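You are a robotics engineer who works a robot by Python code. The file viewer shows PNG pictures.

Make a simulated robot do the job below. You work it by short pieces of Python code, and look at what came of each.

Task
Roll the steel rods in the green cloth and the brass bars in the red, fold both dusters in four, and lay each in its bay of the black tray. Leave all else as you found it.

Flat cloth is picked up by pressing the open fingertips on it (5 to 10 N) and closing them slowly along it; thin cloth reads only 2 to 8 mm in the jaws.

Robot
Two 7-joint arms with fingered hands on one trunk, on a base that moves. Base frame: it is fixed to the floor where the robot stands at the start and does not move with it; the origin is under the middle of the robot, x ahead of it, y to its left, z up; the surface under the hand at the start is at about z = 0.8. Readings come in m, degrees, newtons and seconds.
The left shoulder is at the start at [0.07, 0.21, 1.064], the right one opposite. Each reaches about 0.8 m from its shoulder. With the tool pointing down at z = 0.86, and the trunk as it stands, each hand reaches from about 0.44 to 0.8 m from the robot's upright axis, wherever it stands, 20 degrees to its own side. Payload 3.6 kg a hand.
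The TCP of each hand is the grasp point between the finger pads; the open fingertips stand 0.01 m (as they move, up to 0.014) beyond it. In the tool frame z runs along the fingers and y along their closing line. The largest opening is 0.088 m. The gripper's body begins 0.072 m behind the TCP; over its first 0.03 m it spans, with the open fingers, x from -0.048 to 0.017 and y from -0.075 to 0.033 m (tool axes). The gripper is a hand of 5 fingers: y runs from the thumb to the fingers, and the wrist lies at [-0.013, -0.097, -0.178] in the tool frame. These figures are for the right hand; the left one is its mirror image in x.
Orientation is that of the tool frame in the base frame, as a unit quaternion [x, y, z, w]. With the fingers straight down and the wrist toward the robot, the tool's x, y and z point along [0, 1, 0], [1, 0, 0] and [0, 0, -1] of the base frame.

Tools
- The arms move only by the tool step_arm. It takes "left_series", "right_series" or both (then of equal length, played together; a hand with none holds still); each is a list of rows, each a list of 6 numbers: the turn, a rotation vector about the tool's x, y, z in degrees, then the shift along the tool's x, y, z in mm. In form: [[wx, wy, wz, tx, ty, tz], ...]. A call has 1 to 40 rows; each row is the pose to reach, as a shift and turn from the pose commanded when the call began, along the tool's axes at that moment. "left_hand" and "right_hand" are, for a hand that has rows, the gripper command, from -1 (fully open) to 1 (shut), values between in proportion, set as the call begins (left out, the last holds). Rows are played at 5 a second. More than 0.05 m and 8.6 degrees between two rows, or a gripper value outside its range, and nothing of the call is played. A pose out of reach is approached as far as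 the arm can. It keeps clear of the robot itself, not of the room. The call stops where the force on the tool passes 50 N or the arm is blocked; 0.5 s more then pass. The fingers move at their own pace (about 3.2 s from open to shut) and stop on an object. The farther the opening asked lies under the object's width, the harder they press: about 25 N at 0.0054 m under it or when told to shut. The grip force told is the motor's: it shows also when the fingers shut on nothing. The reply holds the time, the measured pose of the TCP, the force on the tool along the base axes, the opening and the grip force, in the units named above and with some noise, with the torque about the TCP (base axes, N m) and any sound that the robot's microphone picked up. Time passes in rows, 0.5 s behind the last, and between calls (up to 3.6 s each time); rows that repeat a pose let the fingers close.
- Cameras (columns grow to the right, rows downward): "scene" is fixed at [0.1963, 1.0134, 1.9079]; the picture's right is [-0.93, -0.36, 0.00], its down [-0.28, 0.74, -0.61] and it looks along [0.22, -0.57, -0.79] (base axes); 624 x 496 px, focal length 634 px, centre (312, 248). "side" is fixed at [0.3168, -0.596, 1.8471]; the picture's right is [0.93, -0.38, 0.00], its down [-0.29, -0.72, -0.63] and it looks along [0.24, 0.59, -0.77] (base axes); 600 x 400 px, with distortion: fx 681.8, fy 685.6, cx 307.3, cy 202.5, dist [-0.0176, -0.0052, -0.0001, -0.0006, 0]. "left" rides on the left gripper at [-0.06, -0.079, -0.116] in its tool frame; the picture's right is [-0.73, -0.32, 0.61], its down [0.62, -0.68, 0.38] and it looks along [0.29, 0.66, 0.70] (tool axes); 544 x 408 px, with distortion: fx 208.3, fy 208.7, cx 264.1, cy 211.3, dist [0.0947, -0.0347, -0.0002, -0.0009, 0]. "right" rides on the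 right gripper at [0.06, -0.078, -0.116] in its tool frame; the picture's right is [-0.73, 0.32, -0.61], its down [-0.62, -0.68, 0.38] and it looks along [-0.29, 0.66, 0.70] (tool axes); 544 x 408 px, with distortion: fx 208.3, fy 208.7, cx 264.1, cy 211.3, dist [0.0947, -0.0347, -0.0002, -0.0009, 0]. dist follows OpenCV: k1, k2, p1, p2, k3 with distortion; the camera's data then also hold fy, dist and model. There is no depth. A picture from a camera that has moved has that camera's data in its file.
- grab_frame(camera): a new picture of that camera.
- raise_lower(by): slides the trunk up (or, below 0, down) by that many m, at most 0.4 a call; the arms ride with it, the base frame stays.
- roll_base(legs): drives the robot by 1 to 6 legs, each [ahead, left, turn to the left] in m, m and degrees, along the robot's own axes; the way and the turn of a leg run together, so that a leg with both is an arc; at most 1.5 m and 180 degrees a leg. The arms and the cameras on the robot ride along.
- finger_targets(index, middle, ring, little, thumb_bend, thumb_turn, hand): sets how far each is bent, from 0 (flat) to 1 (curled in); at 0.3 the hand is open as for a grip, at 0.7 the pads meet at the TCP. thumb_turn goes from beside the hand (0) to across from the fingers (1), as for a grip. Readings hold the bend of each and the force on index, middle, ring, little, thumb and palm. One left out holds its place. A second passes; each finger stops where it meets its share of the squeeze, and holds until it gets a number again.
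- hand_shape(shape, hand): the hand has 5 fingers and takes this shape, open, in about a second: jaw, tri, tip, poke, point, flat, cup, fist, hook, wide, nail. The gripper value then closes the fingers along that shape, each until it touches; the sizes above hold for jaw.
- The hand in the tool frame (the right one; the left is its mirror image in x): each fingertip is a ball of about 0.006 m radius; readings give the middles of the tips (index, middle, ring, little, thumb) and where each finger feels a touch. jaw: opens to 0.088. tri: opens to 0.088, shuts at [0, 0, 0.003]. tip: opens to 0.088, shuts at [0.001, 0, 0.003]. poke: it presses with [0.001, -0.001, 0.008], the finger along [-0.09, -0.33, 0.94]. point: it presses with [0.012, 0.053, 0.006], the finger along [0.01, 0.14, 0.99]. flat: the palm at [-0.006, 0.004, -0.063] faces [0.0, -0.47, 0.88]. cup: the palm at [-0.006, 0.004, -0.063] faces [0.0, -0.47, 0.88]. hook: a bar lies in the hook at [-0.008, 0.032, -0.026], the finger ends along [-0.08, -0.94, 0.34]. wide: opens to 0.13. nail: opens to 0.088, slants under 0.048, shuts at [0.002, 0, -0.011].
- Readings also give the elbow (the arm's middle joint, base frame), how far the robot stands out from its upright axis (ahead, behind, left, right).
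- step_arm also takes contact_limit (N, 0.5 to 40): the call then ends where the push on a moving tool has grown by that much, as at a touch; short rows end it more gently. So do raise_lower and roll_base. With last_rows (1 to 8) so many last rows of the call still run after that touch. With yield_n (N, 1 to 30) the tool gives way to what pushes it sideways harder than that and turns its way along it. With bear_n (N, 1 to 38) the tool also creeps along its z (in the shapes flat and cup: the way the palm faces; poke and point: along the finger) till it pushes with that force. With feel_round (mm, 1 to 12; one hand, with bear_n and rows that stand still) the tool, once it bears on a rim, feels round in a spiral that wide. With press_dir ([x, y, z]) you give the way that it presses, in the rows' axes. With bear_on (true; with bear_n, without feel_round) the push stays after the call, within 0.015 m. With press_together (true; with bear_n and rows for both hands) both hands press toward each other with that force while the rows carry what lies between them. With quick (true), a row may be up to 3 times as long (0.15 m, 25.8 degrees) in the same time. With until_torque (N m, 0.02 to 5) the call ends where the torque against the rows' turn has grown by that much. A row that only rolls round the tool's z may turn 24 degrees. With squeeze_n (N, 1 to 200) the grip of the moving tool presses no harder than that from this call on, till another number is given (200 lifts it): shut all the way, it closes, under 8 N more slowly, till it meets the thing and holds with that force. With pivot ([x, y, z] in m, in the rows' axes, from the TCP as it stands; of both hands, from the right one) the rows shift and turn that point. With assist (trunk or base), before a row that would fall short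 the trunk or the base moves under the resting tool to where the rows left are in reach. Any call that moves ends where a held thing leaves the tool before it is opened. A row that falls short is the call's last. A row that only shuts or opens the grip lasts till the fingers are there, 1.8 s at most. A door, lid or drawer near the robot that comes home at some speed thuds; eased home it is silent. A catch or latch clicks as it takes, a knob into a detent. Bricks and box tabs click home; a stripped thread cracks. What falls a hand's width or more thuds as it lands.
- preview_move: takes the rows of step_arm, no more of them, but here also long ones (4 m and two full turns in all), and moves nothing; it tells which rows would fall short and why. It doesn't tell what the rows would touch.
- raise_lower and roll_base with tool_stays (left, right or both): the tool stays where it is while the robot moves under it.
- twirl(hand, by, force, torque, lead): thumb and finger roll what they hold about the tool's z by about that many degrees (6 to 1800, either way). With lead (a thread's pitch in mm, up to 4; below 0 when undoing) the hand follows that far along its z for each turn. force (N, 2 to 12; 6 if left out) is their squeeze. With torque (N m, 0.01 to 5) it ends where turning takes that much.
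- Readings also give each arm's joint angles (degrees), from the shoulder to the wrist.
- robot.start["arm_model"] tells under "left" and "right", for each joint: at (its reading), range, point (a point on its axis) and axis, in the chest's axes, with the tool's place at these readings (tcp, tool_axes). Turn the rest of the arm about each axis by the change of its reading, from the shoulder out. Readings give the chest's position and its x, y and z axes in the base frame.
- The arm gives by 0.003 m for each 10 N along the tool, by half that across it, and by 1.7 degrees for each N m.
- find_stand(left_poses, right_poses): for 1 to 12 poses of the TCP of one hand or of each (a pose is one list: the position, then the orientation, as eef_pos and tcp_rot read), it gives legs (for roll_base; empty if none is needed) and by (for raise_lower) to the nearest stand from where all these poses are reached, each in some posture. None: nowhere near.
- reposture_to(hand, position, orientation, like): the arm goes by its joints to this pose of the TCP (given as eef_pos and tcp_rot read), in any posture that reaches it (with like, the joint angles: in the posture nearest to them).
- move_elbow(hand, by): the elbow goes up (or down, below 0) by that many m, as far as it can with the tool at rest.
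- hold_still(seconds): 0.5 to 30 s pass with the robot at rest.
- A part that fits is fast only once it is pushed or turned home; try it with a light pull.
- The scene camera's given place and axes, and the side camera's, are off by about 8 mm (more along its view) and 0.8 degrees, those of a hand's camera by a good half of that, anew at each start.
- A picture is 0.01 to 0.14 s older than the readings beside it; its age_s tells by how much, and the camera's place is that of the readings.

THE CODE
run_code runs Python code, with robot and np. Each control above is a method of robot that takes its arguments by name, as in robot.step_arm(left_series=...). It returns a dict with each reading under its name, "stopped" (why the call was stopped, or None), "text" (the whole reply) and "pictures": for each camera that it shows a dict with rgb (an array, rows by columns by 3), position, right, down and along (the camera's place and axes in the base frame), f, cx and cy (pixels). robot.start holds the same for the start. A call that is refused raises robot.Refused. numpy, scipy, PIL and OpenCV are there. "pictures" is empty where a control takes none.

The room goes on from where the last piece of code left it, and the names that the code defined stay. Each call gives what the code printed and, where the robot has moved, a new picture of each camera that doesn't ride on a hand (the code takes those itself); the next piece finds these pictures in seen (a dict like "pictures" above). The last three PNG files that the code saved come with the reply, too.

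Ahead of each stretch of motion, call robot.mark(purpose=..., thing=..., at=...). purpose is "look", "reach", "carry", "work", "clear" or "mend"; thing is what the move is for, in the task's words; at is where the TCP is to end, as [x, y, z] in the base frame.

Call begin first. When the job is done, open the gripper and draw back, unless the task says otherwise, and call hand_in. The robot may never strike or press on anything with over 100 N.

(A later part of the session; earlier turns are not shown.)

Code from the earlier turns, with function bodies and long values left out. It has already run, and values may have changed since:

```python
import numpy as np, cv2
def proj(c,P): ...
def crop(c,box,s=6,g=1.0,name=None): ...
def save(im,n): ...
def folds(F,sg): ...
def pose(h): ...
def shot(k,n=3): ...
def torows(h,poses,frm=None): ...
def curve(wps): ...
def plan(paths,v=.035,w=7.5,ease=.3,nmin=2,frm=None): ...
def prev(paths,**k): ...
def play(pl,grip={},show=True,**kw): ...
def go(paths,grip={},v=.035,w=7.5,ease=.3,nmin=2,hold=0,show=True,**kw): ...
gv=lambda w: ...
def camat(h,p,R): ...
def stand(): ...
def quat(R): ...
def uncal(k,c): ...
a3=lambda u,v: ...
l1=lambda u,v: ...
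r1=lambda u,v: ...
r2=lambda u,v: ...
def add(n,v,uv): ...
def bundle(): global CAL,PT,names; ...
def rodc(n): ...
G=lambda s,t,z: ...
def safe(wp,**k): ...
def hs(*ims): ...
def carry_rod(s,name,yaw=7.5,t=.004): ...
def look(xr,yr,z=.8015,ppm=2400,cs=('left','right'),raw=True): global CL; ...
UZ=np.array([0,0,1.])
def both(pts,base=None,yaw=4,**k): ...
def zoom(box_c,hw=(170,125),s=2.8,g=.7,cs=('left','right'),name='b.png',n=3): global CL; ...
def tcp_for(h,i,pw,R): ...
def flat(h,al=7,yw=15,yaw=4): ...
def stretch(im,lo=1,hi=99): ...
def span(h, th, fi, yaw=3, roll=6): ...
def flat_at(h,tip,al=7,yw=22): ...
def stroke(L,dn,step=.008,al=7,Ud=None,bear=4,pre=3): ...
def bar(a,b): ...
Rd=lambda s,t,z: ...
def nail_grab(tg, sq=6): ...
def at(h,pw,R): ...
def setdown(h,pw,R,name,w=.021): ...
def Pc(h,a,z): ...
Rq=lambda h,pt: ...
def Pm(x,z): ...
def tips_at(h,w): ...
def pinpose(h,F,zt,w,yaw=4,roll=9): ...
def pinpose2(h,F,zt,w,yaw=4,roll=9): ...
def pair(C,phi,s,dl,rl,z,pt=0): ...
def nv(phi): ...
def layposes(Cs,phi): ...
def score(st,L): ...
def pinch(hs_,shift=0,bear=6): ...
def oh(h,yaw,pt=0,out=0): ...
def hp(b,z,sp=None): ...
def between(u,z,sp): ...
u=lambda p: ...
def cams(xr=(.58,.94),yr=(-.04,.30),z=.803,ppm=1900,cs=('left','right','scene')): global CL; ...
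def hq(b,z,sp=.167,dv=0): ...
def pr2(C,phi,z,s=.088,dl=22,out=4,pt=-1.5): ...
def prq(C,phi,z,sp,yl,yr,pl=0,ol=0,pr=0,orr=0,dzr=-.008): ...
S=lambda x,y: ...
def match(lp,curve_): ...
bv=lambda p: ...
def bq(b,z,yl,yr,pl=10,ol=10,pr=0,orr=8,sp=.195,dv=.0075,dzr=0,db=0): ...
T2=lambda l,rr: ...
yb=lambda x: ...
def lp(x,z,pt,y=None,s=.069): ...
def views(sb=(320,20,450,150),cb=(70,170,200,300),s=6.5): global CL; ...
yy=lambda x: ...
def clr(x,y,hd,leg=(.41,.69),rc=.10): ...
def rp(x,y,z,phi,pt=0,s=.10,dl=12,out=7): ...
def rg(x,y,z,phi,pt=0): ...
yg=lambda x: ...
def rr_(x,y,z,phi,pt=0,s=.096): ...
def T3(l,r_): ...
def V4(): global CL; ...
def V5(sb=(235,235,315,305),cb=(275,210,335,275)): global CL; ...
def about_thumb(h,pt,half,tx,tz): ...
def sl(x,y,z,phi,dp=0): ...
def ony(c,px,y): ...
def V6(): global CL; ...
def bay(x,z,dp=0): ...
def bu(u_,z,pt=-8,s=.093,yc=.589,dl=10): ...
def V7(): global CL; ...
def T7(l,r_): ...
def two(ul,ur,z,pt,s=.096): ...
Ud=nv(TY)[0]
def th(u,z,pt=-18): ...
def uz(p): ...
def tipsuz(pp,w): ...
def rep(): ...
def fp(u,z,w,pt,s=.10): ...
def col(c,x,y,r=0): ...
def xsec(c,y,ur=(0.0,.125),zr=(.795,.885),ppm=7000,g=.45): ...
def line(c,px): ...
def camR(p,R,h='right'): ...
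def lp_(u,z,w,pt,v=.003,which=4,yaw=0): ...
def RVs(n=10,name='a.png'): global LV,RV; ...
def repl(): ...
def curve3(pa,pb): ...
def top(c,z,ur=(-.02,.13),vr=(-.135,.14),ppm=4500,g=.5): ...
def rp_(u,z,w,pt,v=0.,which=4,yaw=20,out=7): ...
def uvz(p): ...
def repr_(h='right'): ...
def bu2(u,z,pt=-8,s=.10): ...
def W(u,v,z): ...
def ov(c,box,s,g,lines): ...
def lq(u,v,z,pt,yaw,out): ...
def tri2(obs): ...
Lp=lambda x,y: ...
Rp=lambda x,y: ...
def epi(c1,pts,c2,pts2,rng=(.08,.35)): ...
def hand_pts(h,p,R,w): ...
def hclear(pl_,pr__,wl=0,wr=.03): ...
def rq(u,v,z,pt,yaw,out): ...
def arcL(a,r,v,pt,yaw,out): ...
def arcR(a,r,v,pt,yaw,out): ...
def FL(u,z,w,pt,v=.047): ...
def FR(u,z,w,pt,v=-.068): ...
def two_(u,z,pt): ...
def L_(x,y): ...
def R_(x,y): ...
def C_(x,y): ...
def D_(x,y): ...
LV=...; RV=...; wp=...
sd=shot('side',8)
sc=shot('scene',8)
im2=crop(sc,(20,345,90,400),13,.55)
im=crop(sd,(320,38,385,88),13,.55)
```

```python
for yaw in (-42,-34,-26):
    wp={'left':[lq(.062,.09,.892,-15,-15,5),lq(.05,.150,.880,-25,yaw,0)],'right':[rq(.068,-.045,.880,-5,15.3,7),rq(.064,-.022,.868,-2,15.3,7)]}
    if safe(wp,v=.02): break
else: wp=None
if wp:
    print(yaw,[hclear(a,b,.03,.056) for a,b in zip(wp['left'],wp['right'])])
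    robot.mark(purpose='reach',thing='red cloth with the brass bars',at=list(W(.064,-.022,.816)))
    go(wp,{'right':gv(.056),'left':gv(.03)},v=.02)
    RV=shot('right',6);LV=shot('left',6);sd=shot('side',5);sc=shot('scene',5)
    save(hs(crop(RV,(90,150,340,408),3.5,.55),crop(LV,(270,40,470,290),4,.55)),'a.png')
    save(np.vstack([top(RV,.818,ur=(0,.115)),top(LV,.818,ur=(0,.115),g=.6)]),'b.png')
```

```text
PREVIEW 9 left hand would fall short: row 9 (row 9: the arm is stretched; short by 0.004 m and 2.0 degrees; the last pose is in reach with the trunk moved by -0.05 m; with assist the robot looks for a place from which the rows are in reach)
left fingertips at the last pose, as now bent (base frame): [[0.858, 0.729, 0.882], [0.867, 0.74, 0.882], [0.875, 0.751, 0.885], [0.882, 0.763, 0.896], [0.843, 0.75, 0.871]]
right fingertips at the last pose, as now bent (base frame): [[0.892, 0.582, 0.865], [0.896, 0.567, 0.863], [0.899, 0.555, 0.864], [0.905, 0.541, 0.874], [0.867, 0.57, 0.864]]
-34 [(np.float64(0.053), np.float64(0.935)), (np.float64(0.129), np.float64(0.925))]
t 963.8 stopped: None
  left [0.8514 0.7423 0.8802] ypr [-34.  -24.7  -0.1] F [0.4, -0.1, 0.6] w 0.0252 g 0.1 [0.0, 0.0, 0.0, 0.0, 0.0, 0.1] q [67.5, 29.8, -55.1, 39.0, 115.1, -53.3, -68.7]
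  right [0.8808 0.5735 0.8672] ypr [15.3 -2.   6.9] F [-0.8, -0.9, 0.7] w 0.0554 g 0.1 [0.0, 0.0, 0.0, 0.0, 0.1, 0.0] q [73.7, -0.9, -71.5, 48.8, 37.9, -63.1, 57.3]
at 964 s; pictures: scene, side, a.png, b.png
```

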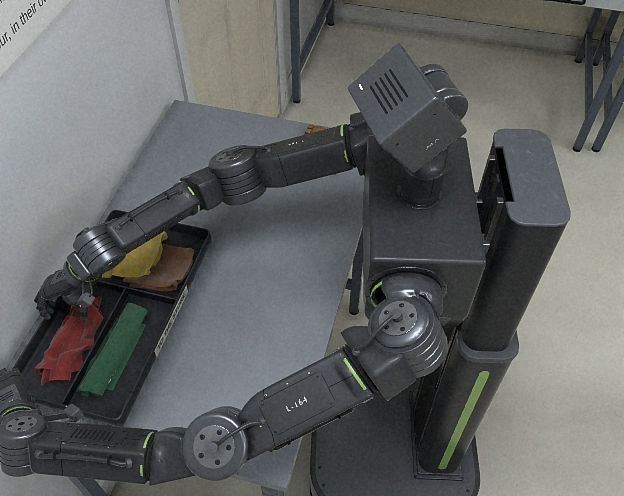

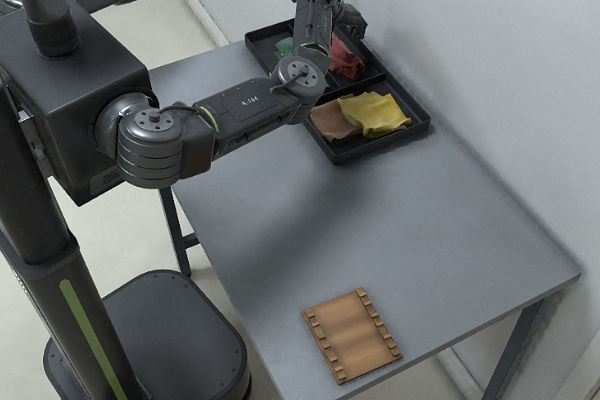

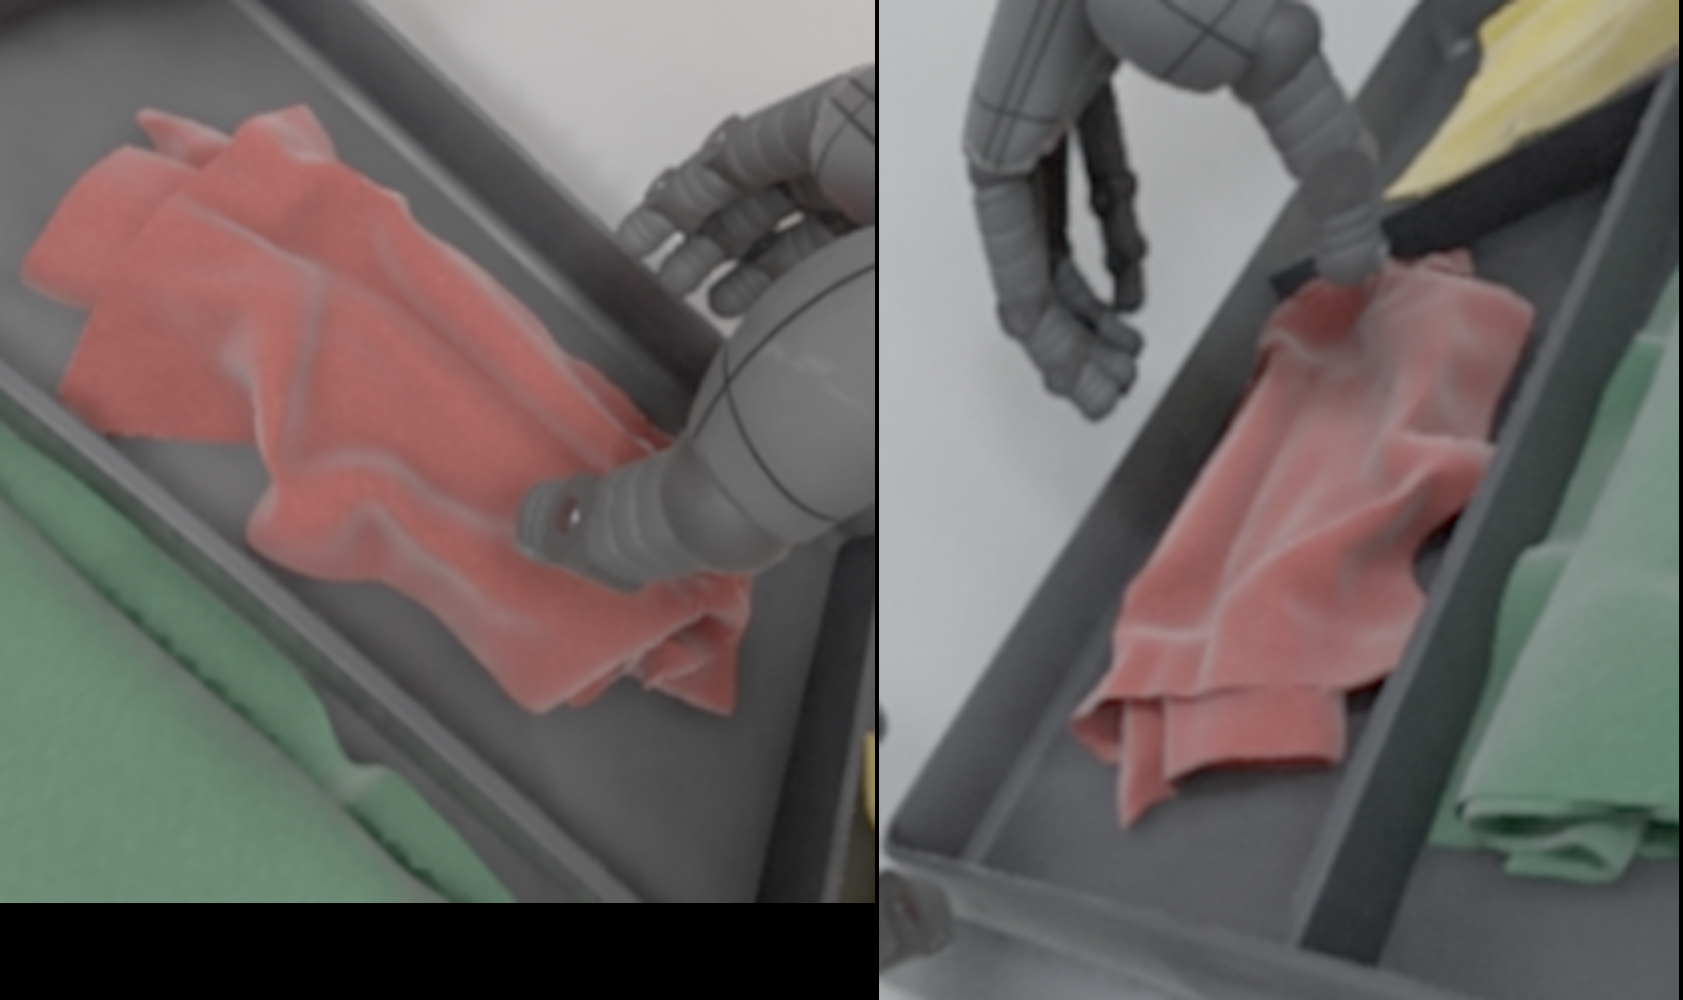

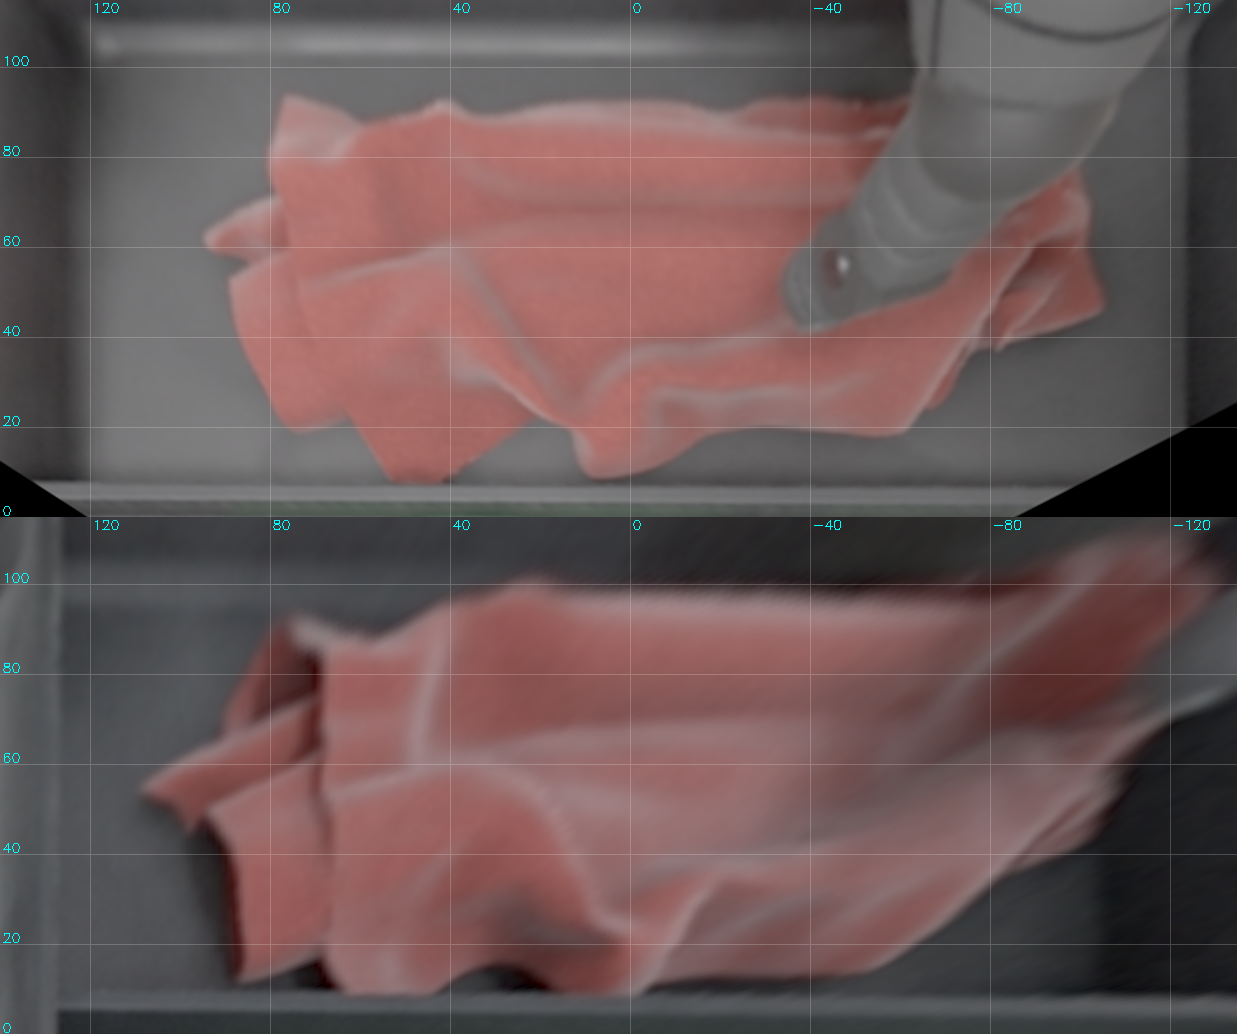

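```python
def L_(x,y): return np.array((x-879,y))/4+(270,40)-.37
def R_(x,y): return np.array((x,y))/3.5+(90,150)-.36
for n,r,l in [('bump',(255,520),(1488,452)),('hem R',(540,712),(1532,312)),('arch',(262,445),(1415,560)),('ridge L',(400,195),(1130,590)),('junction',(325,275),(1220,600)),('flap corner',(140,117),(1128,828)),('nose loop',(303,105),(1072,720)),('lobe L',(25,272),(1338,762)),('flap top edge',(130,148),(1168,778)),('knee',(355,458),(1408,436)),('tail edge',(175,200),(1205,692)),('R lobe',(730,712),(1468,252))]:
    print(n,tri2([(LV,L_(*l)),(RV,R_(*r))]))
save(crop(LV,(305,170,415,260),11,.5),'a.png')
save(hs(crop(sd,(300,15,385,95),9,.65),crop(sc,(20,285,120,400),8,.65)),'b.png')
```

```text
bump ((0.0084, 0.0088, 0.8251), array([-5.2,  1.2, -1.1,  4.3]))
hem R ((0.0206, -0.0643, 0.8115), array([-1.4,  0.4, -0.3,  1.1]))
arch ((0.0252, 0.0194, 0.8071), array([-2.3,  0.4, -0.6,  2. ]))
ridge L ((0.0823, 0.0389, 0.8311), array([-0.9, -0.1, -0.2,  0.7]))
junction ((0.0589, 0.0377, 0.8205), array([-0.,  0., -0.,  0.]))
flap corner ((0.0682, 0.1004, 0.8033), array([ 0.3,  0. ,  0.1, -0.2]))
nose loop ((0.0926, 0.0761, 0.818), array([-0.7, -0.1, -0.2,  0.5]))
lobe L ((0.0225, 0.0791, 0.8062), array([-2.3,  0.2, -0.6,  2.1]))
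flap top edge ((0.0554, 0.0901, 0.8124), array([-0.5, -0. , -0.1,  0.4]))
knee ((0.025, 0.0024, 0.8313), array([-6.2,  1. , -1.4,  4.9]))
tail edge ((0.0481, 0.0708, 0.8219), array([-0.9,  0. , -0.2,  0.7]))
R lobe ((0.0471, -0.1077, 0.8139), array([-1.7,  0.5, -0.4,  1.3]))
at 964 s; pictures: a.png, b.png
```

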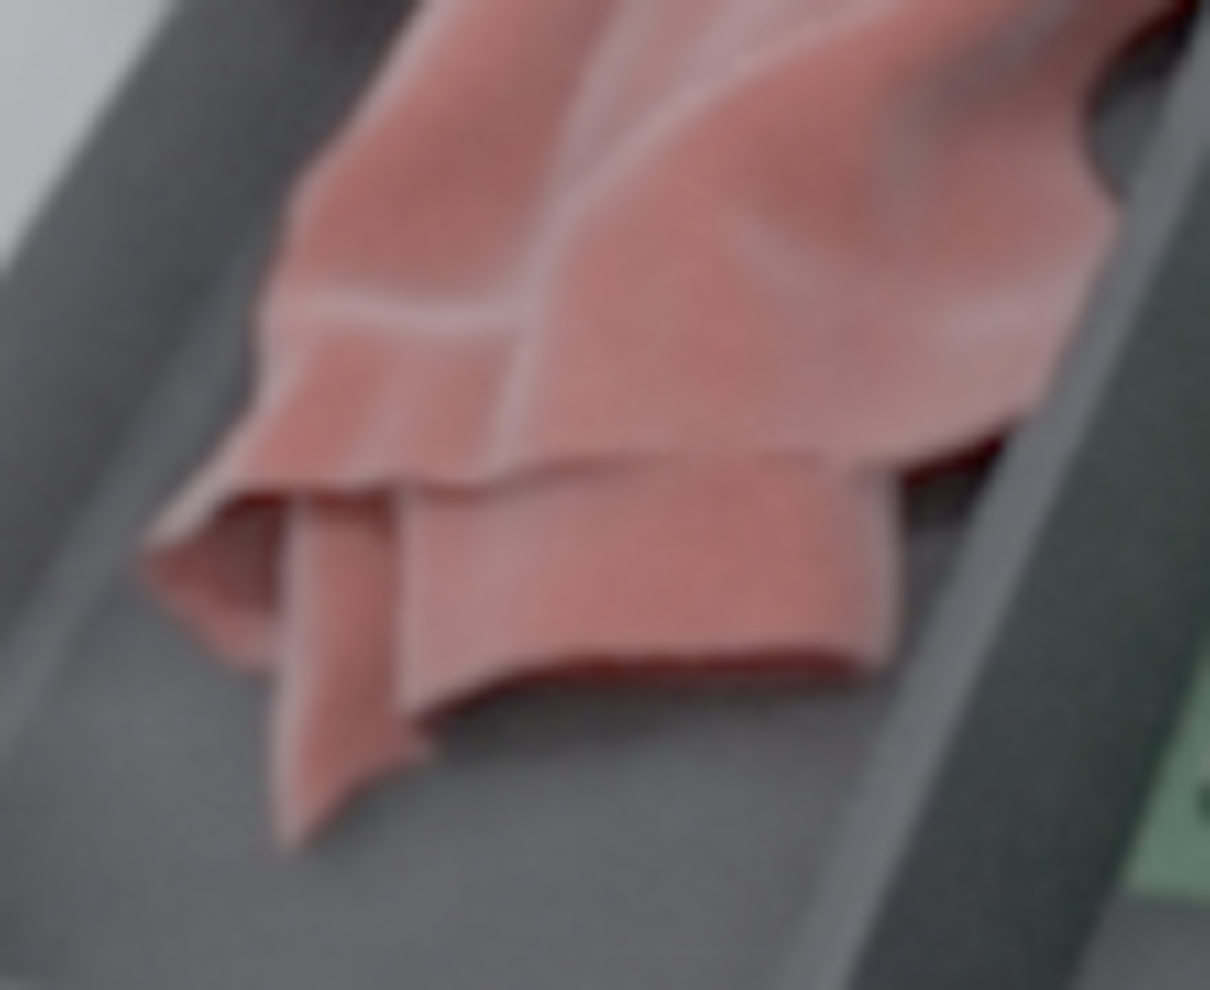

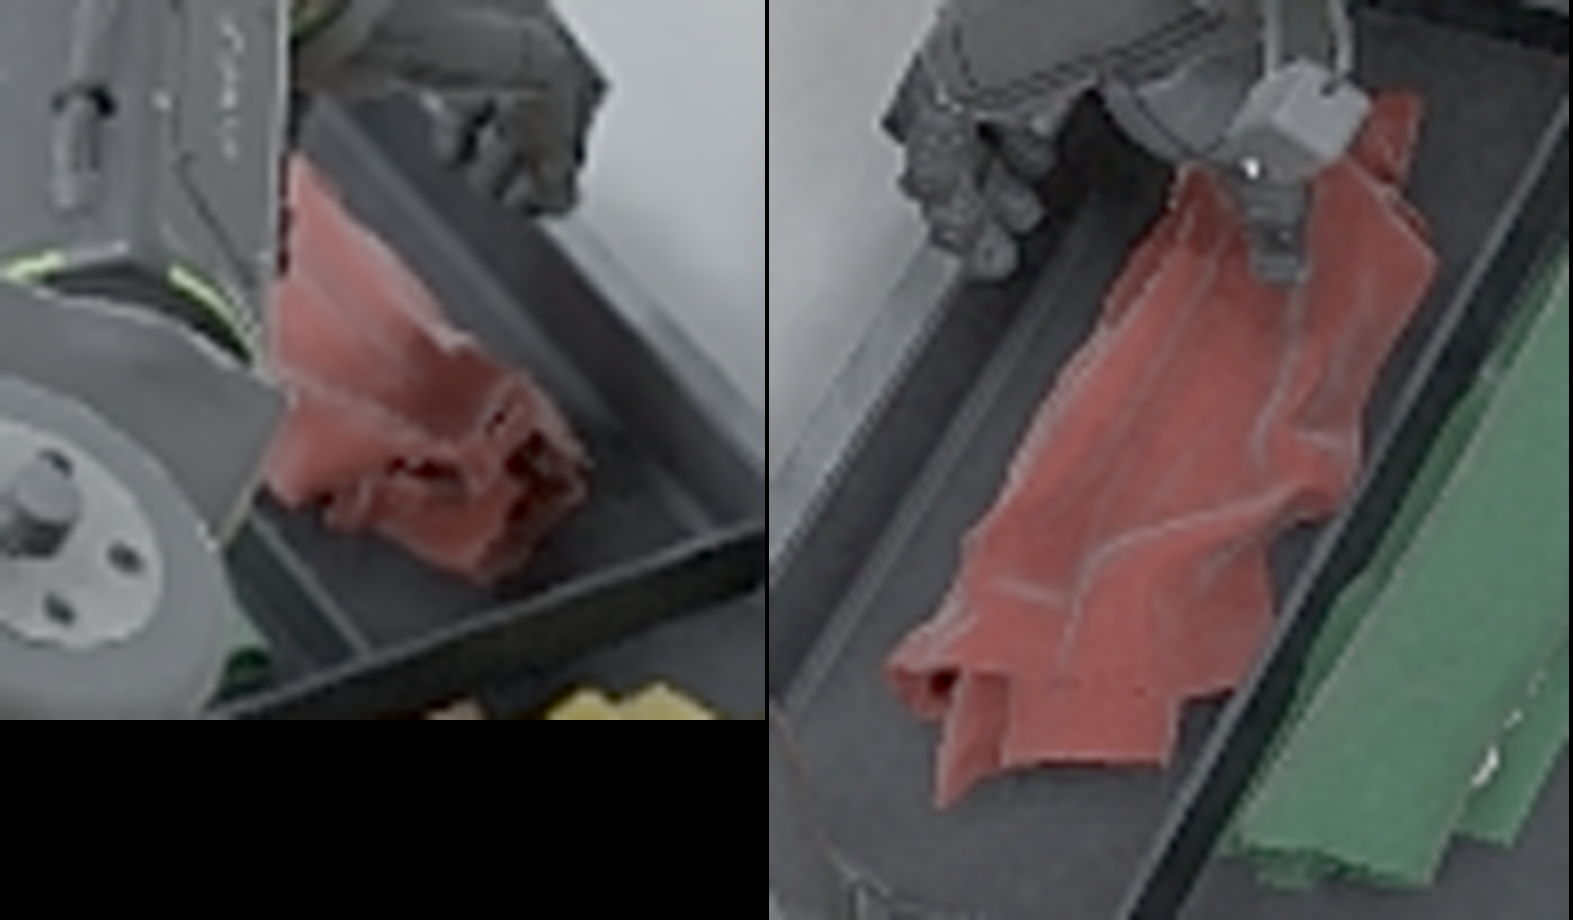

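```python
def TL(u,z,w,pt,v=.037): return lp_(u,z,w,pt,v=v,which=4,yaw=-4.7)
def TR(u,z,w,pt,v=-.072): return rp_(u,z,w,pt,v=v,which=4,yaw=15.3,out=7)
wl,wr=.071,.058
wp={'left':[lq(.056,.085,.880,-12,-16,4),TL(.021,.862,wl,-1),TL(.0185,.838,wl,0)],'right':[rq(.066,-.050,.866,-1,15.3,7),TR(.032,.856,wr,0),TR(.032,.838,wr,0)]}
dn={'left':[TL(.0185,.8125,wl,0)],'right':[TR(.032,.8125,wr,0)]}
print(tipsuz({'left':dn['left'][0]},wl),tipsuz({'right':dn['right'][0]},wr),[hclear(a,b,wl,wr) for a,b in zip(wp['left']+dn['left'],wp['right']+dn['right'])])
if safe({h:wp[h]+dn[h] for h in wp},v=.02):
    robot.mark(purpose='reach',thing='red cloth with the brass bars',at=list(dn['left'][0][0]))
    go(wp,{'left':gv(wl),'right':gv(wr)},v=.018,show=False)
    go(dn,v=.005,contact_limit=4,hold=2)
    repr_('left');repr_('right')
    RV=shot('right',4);LV=shot('left',4)
    save(hs(crop(RV,(40,100,340,408),3,.55),crop(LV,(190,100,490,408),3,.6)),'a.png')
    save(np.vstack([top(RV,.815,ur=(0,.115)),top(LV,.815,ur=(0,.115),g=.6)]),'b.png')
```

```text
{'left': [(0.0994, 0.6158, 0.8131), (0.1018, 0.6297, 0.8114), (0.1043, 0.6439, 0.8127), (0.1077, 0.6579, 0.821), (0.0185, 0.6276, 0.8125)]} {'right': [(0.1001, 0.5435, 0.8131), (0.1025, 0.5301, 0.8114), (0.105, 0.5164, 0.8127), (0.1084, 0.503, 0.821), (0.032, 0.5203, 0.8125)]} [(np.float64(0.054), np.float64(0.924)), (np.float64(-0.009), np.float64(0.917)), (np.float64(-0.009), np.float64(0.899)), (np.float64(-0.009), np.float64(0.874))]
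t 969.7 stopped: stopped in row 8 (right hand): the force on the tool changed by as much as was asked; the commanded pose now lies on the row's line, as far along as the tool got
  left [0.8719 0.6245 0.8193] ypr [-4.7  0.1 -7.2] F [0.3, -0.2, -0.3] w 0.0711 g 0.1 [0.1, 0.1, 0.0, 0.0, 0.0, 0.0] q [76.5, 19.4, -86.8, 49.2, 82.7, -43.1, 9.2]
  right [0.8862 0.5297 0.8194] ypr [15.2 -0.1  7.1] F [-3.0, -1.1, -0.6] w 0.0577 g 0.0 [0.1, 2.5, 0.2, 0.0, 0.0, 0.1] q [68.7, 6.1, -72.4, 54.2, 38.3, -60.5, 57.0]
left None None [(0.0992, 0.0181, 0.8161), (0.1016, 0.0315, 0.8144), (0.1055, 0.0452, 0.8166), (0.1063, 0.0601, 0.8279), (0.0185, 0.0371, 0.8163)]
right None [None, [-0.011, 0.0523, -0.0168], [-0.0244, 0.0493, -0.0189], None, None] [(0.0987, -0.0542, 0.8163), (0.0992, -0.0688, 0.8152), (0.1038, -0.0818, 0.8171), (0.1078, -0.0961, 0.826), (0.0296, -0.0713, 0.8179)]
at 970 s; pictures: scene, side, a.png, b.png
```

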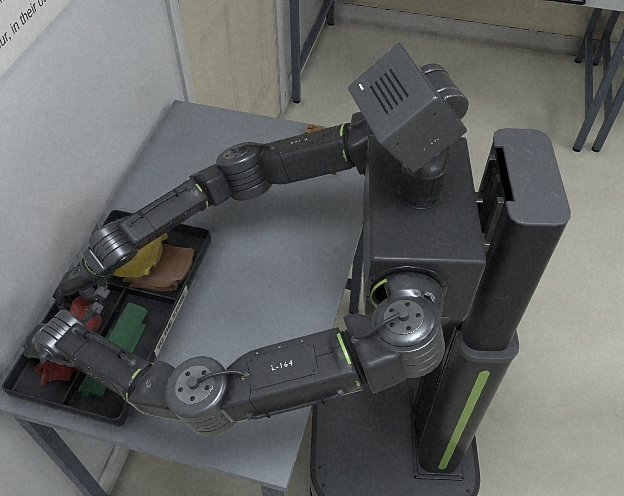

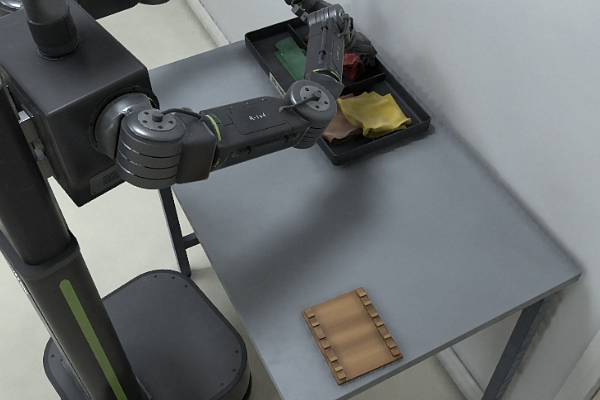

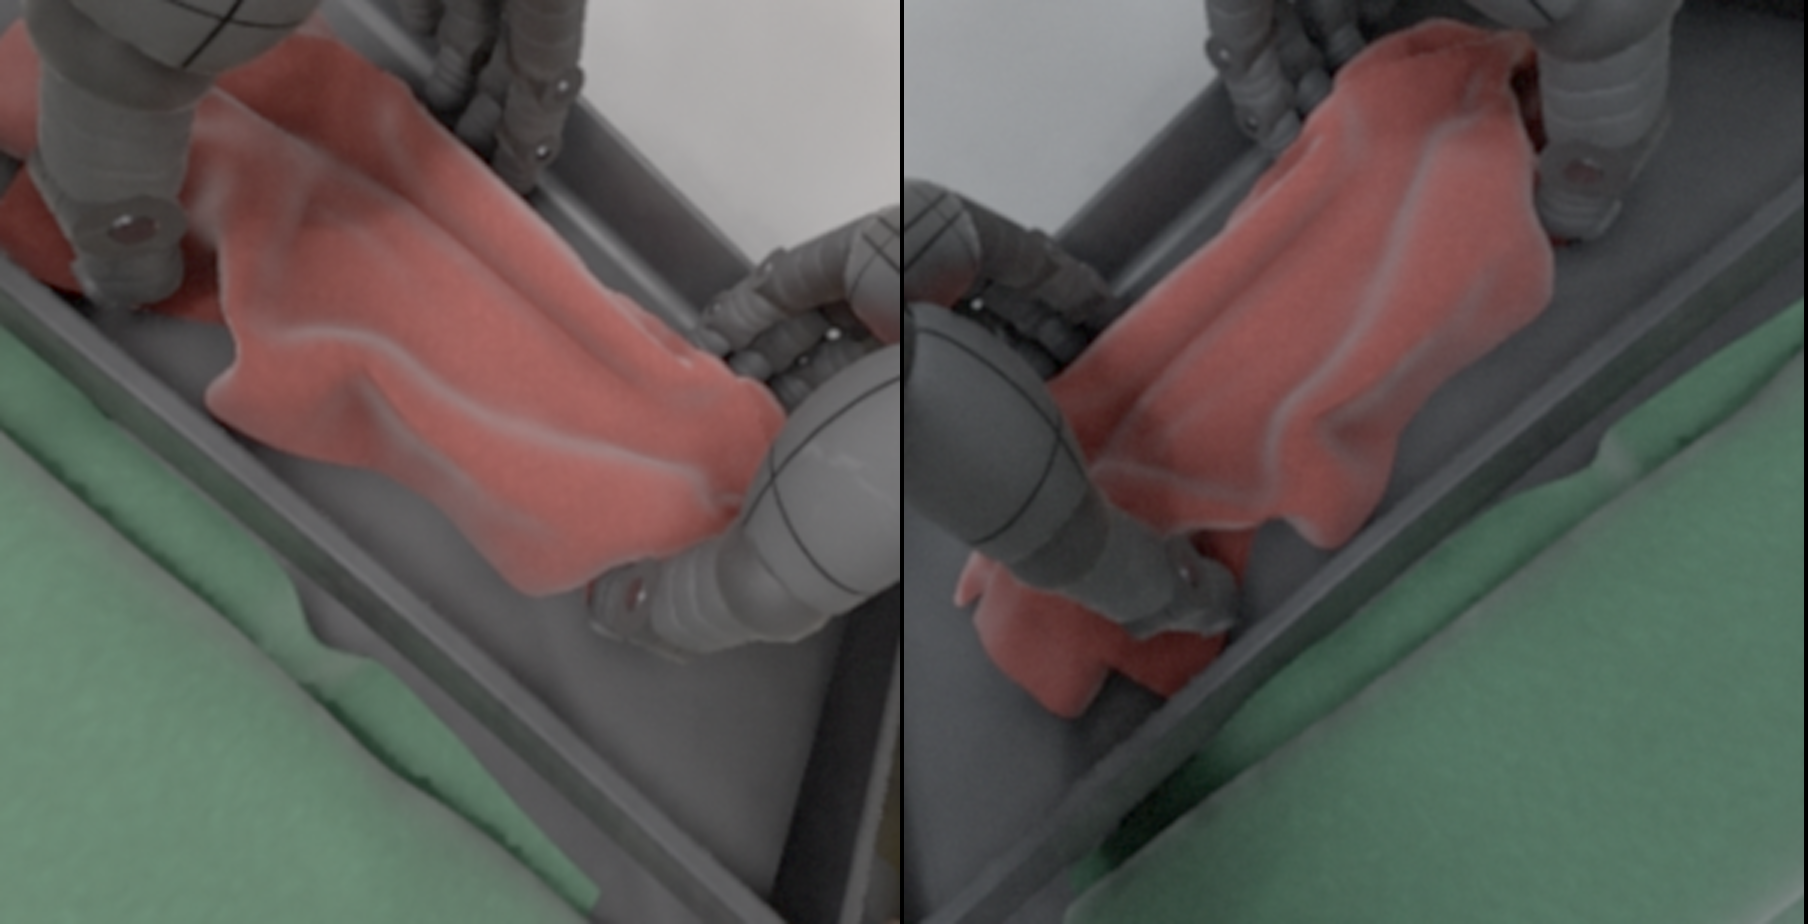

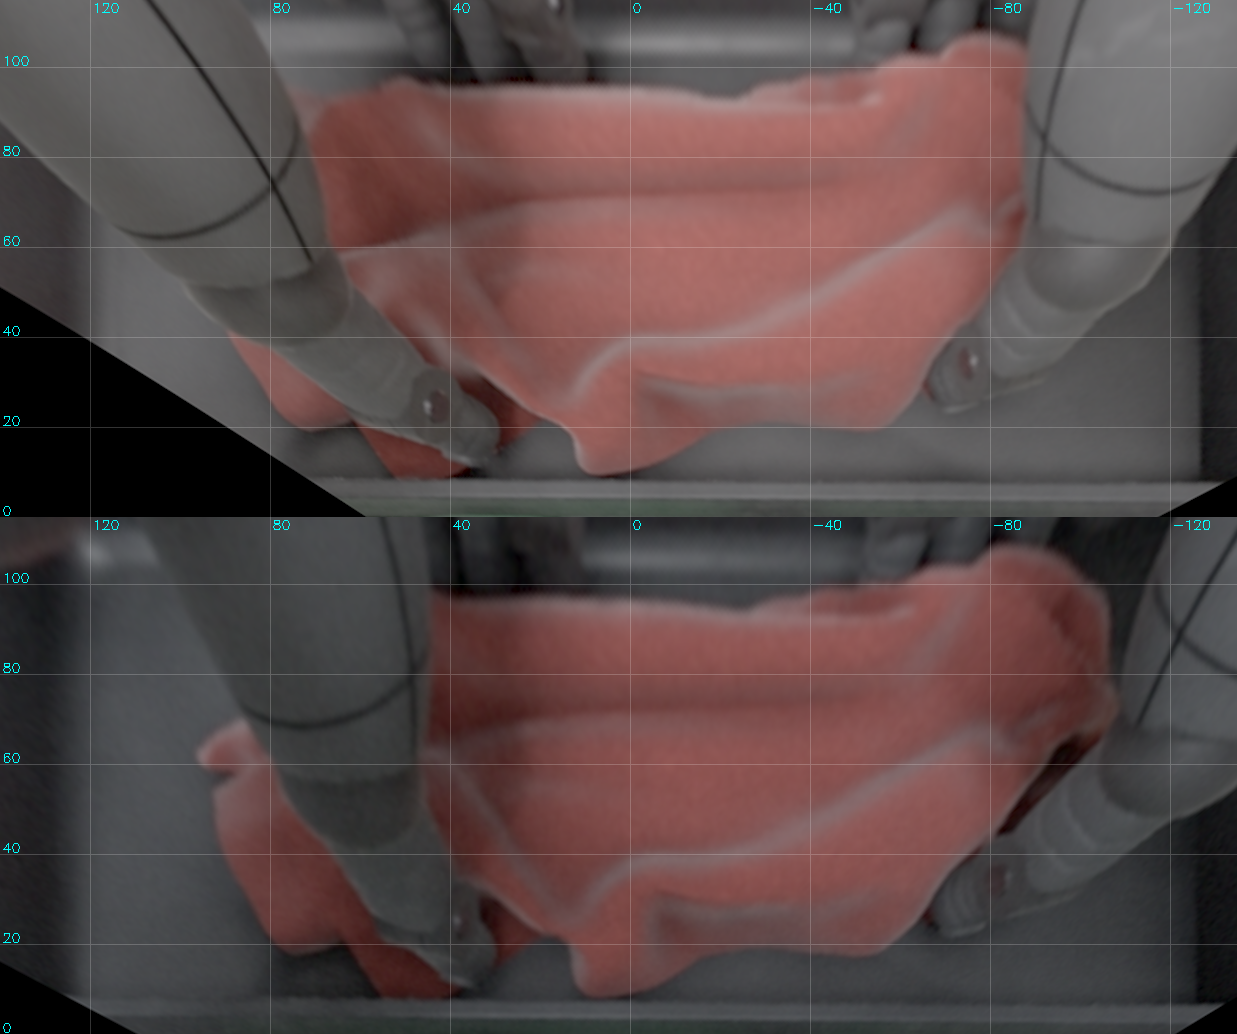

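```python
w_=.028
E={'left':TL(.024,.8125,w_,0),'right':TR(.027,.8125,w_,0,v=-.069)}
pl={}
for h,fs in (('left',(.1,.24,.38,.52,.66,.8,.92,1,1,1,1)),('right',(.15,.35,.55,.75,.92,1,1,1,1,1,1))):
    p0,R_0=pose(h);d=E[h][0]-p0
    pl[h]=[(p0+d*f_*np.array([1,1,0])+d*min(1,2.5*f_)*UZ,E[h][1]) for f_ in fs]
robot.mark(purpose='work',thing='red cloth with the brass bars',at=list(E['left'][0]))
play(pl,{'left':gv(w_),'right':gv(w_)},squeeze_n=14)
repr_('left');repr_('right')
RV=shot('right',4);LV=shot('left',4);sd=shot('side',5);sc=shot('scene',5)
save(hs(crop(RV,(40,100,340,408),3,.55),crop(LV,(190,100,490,408),3,.6)),'a.png')
save(hs(crop(sd,(300,15,385,95),9,.65),crop(sc,(20,285,120,400),8,.65)),'b.png')
```

```text
t 972.5 stopped: None
  left [0.8556 0.6259 0.8197] ypr [-4.9 -0.2 -7.2] F [2.2, -0.3, 6.2] w 0.0398 g 5.9 [0.7, 0.0, 0.1, 0.1, 0.1, 0.0] q [76.3, 23.8, -87.8, 57.0, 79.6, -42.6, 14.3]
  right [0.8689 0.5272 0.8203] ypr [15.2 -0.1  7.2] F [1.2, -0.3, 7.8] w 0.0372 g 13.6 [0.2, 0.8, 0.0, 0.1, 0.2, 0.0] q [67.4, 8.4, -72.6, 60.8, 36.5, -63.4, 60.3]
left [2.07, -0.32, 5.5] [[-0.0059, 0.023, 0.0045], None, None, None, None] [(0.071, 0.023, 0.8163), (0.0719, 0.0374, 0.8146), (0.0709, 0.0523, 0.8164), (0.072, 0.065, 0.8253), (0.0175, 0.036, 0.8166)]
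right [1.5, -0.24, 7.57] [None, [-0.0084, 0.0194, 0.0047], None, None, None] [(0.0721, -0.0571, 0.8184), (0.073, -0.0715, 0.8158), (0.0737, -0.0854, 0.8161), (0.0726, -0.0998, 0.826), (0.0198, -0.0694, 0.8184)]
at 973 s; pictures: scene, side, a.png, b.png
```

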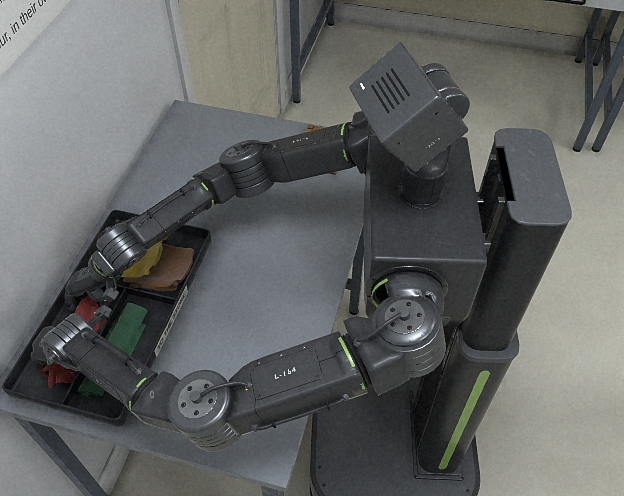

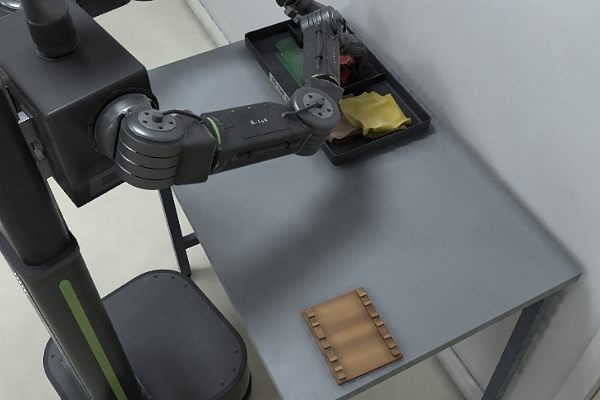

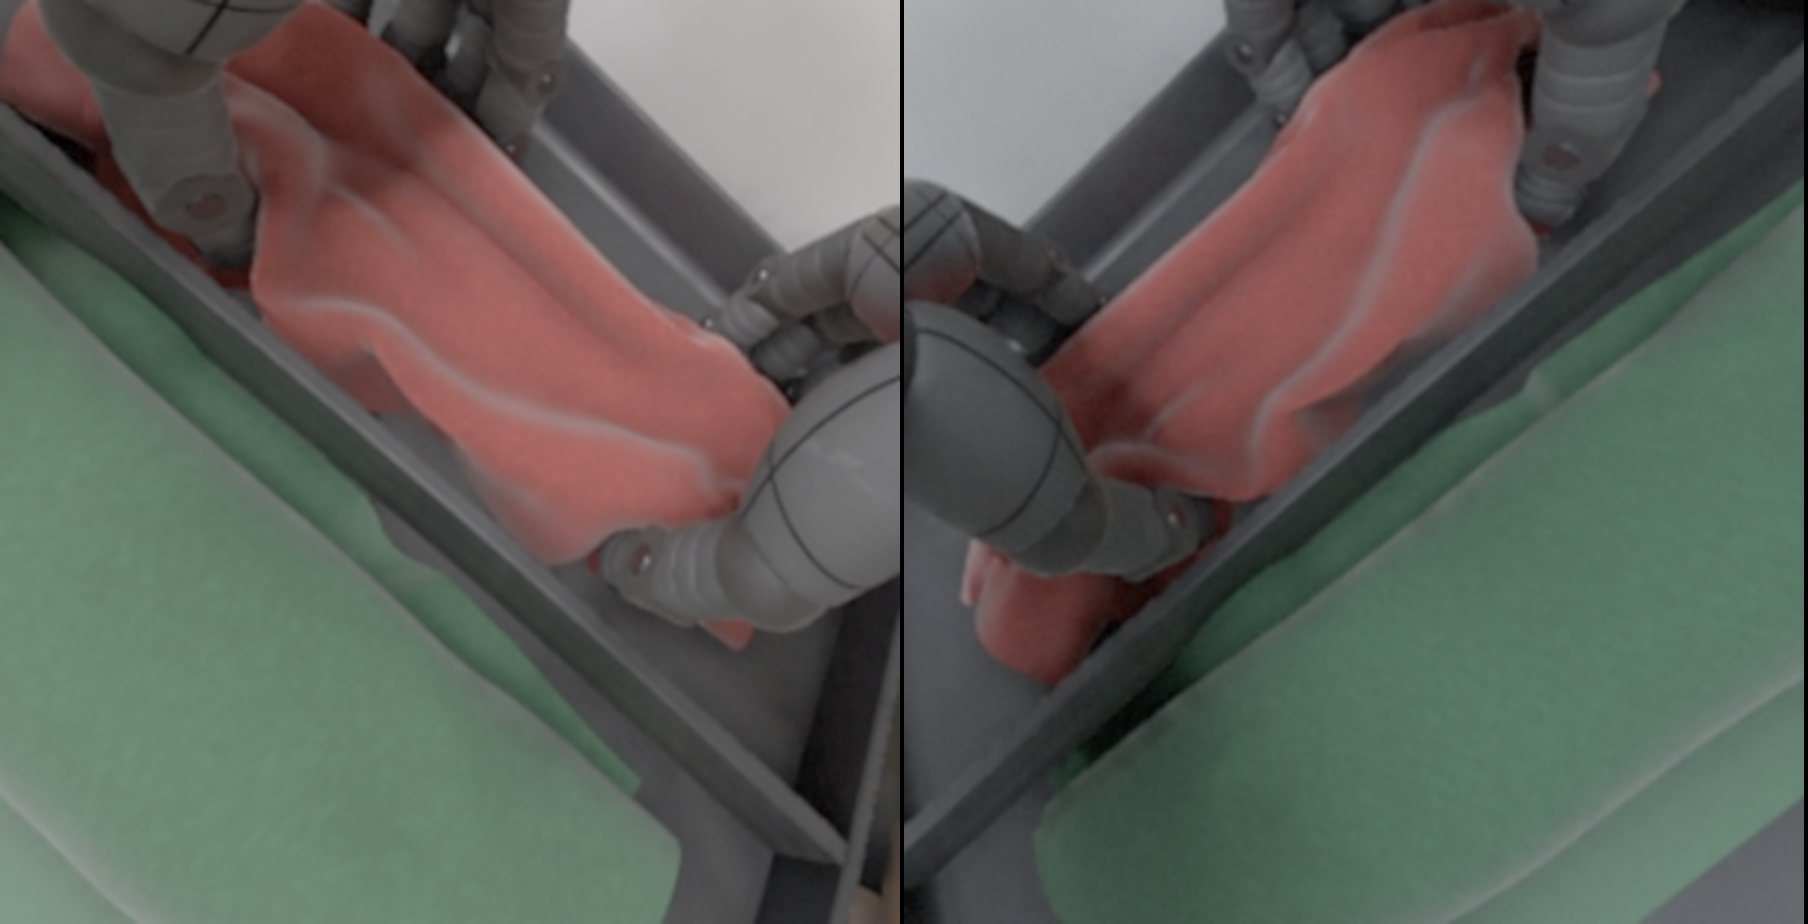

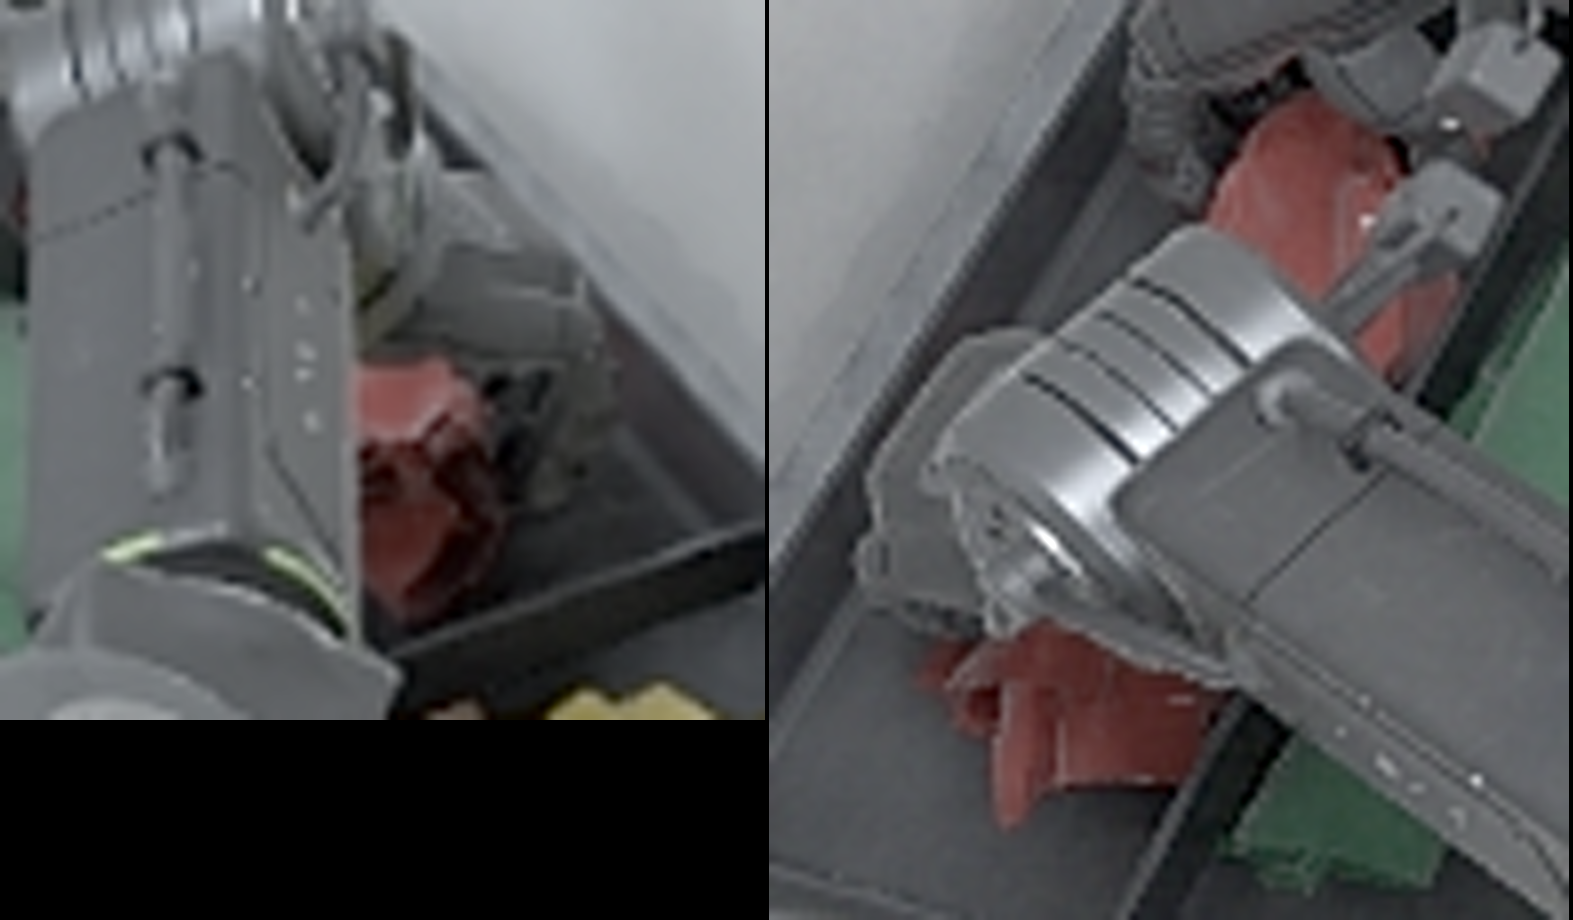

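```python
robot.mark(purpose='clear',thing='red cloth with the brass bars',at=list(W(.05,.033,.87)))
pl={}
for h,du in (('left',.0045),('right',.003)):
    p0,R_0=pose(h);pl[h]=[(p0+du*f_*Ud+.004*f_*UZ,R_0) for f_ in (.5,1,1)]
play(pl,{'left':gv(.052),'right':gv(.050)},show=False)
repr_('left');repr_('right')
wp={}
for h in ('left','right'):
    p0,R_0=pose(h);wp[h]=[(p0+.02*UZ-.002*Ud,R_0)]
wp['left']+=[lq(.045,.040,.872,-4,-6,7),lq(.045,.090,.884,-14,-18,4),lq(.045,.145,.878,-25,-34,0)]
wp['right']+=[rq(.045,-.066,.868,-2,16,7),rq(.05,-.062,.876,-4,16,7),rq(.055,-.058,.880,-5,16,7)]
if safe(wp,v=.02):
    go(wp,v=.018)
    RV=shot('right',6);LV=shot('left',6);sd=shot('side',5);sc=shot('scene',5)
    save(hs(crop(RV,(90,150,340,408),3.5,.55),crop(LV,(290,50,490,290),4,.55)),'a.png')
    save(hs(crop(sd,(300,15,385,95),9,.65),crop(sc,(20,285,120,400),8,.65)),'b.png')
```

```text
left None None [(0.0797, 0.0225, 0.8169), (0.0808, 0.0364, 0.8149), (0.0832, 0.0499, 0.8155), (0.0891, 0.064, 0.825), (0.0151, 0.0395, 0.8168)]
right None None [(0.0807, -0.0552, 0.8172), (0.0828, -0.0698, 0.8162), (0.0856, -0.0827, 0.8177), (0.089, -0.0964, 0.8251), (0.0185, -0.0709, 0.8176)]
t 978.0 stopped: None
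  left [0.8465 0.7386 0.8778] ypr [-34.1 -25.1   0.4] F [0.8, -0.5, 0.1] w 0.0535 g 0.1 [0.0, 0.1, 0.0, 0.0, 0.0, 0.0] q [66.5, 32.2, -57.6, 43.7, 117.3, -50.5, -67.6]
  right [0.8754 0.5368 0.8796] ypr [15.7 -5.1  6.9] F [-1.0, -1.2, 0.1] w 0.0504 g 0.0 [0.0, 0.0, 0.0, 0.0, 0.1, 0.1] q [71.2, 9.4, -70.9, 66.4, 34.3, -67.5, 61.5]
at 978 s; pictures: scene, side, a.png, b.png
```

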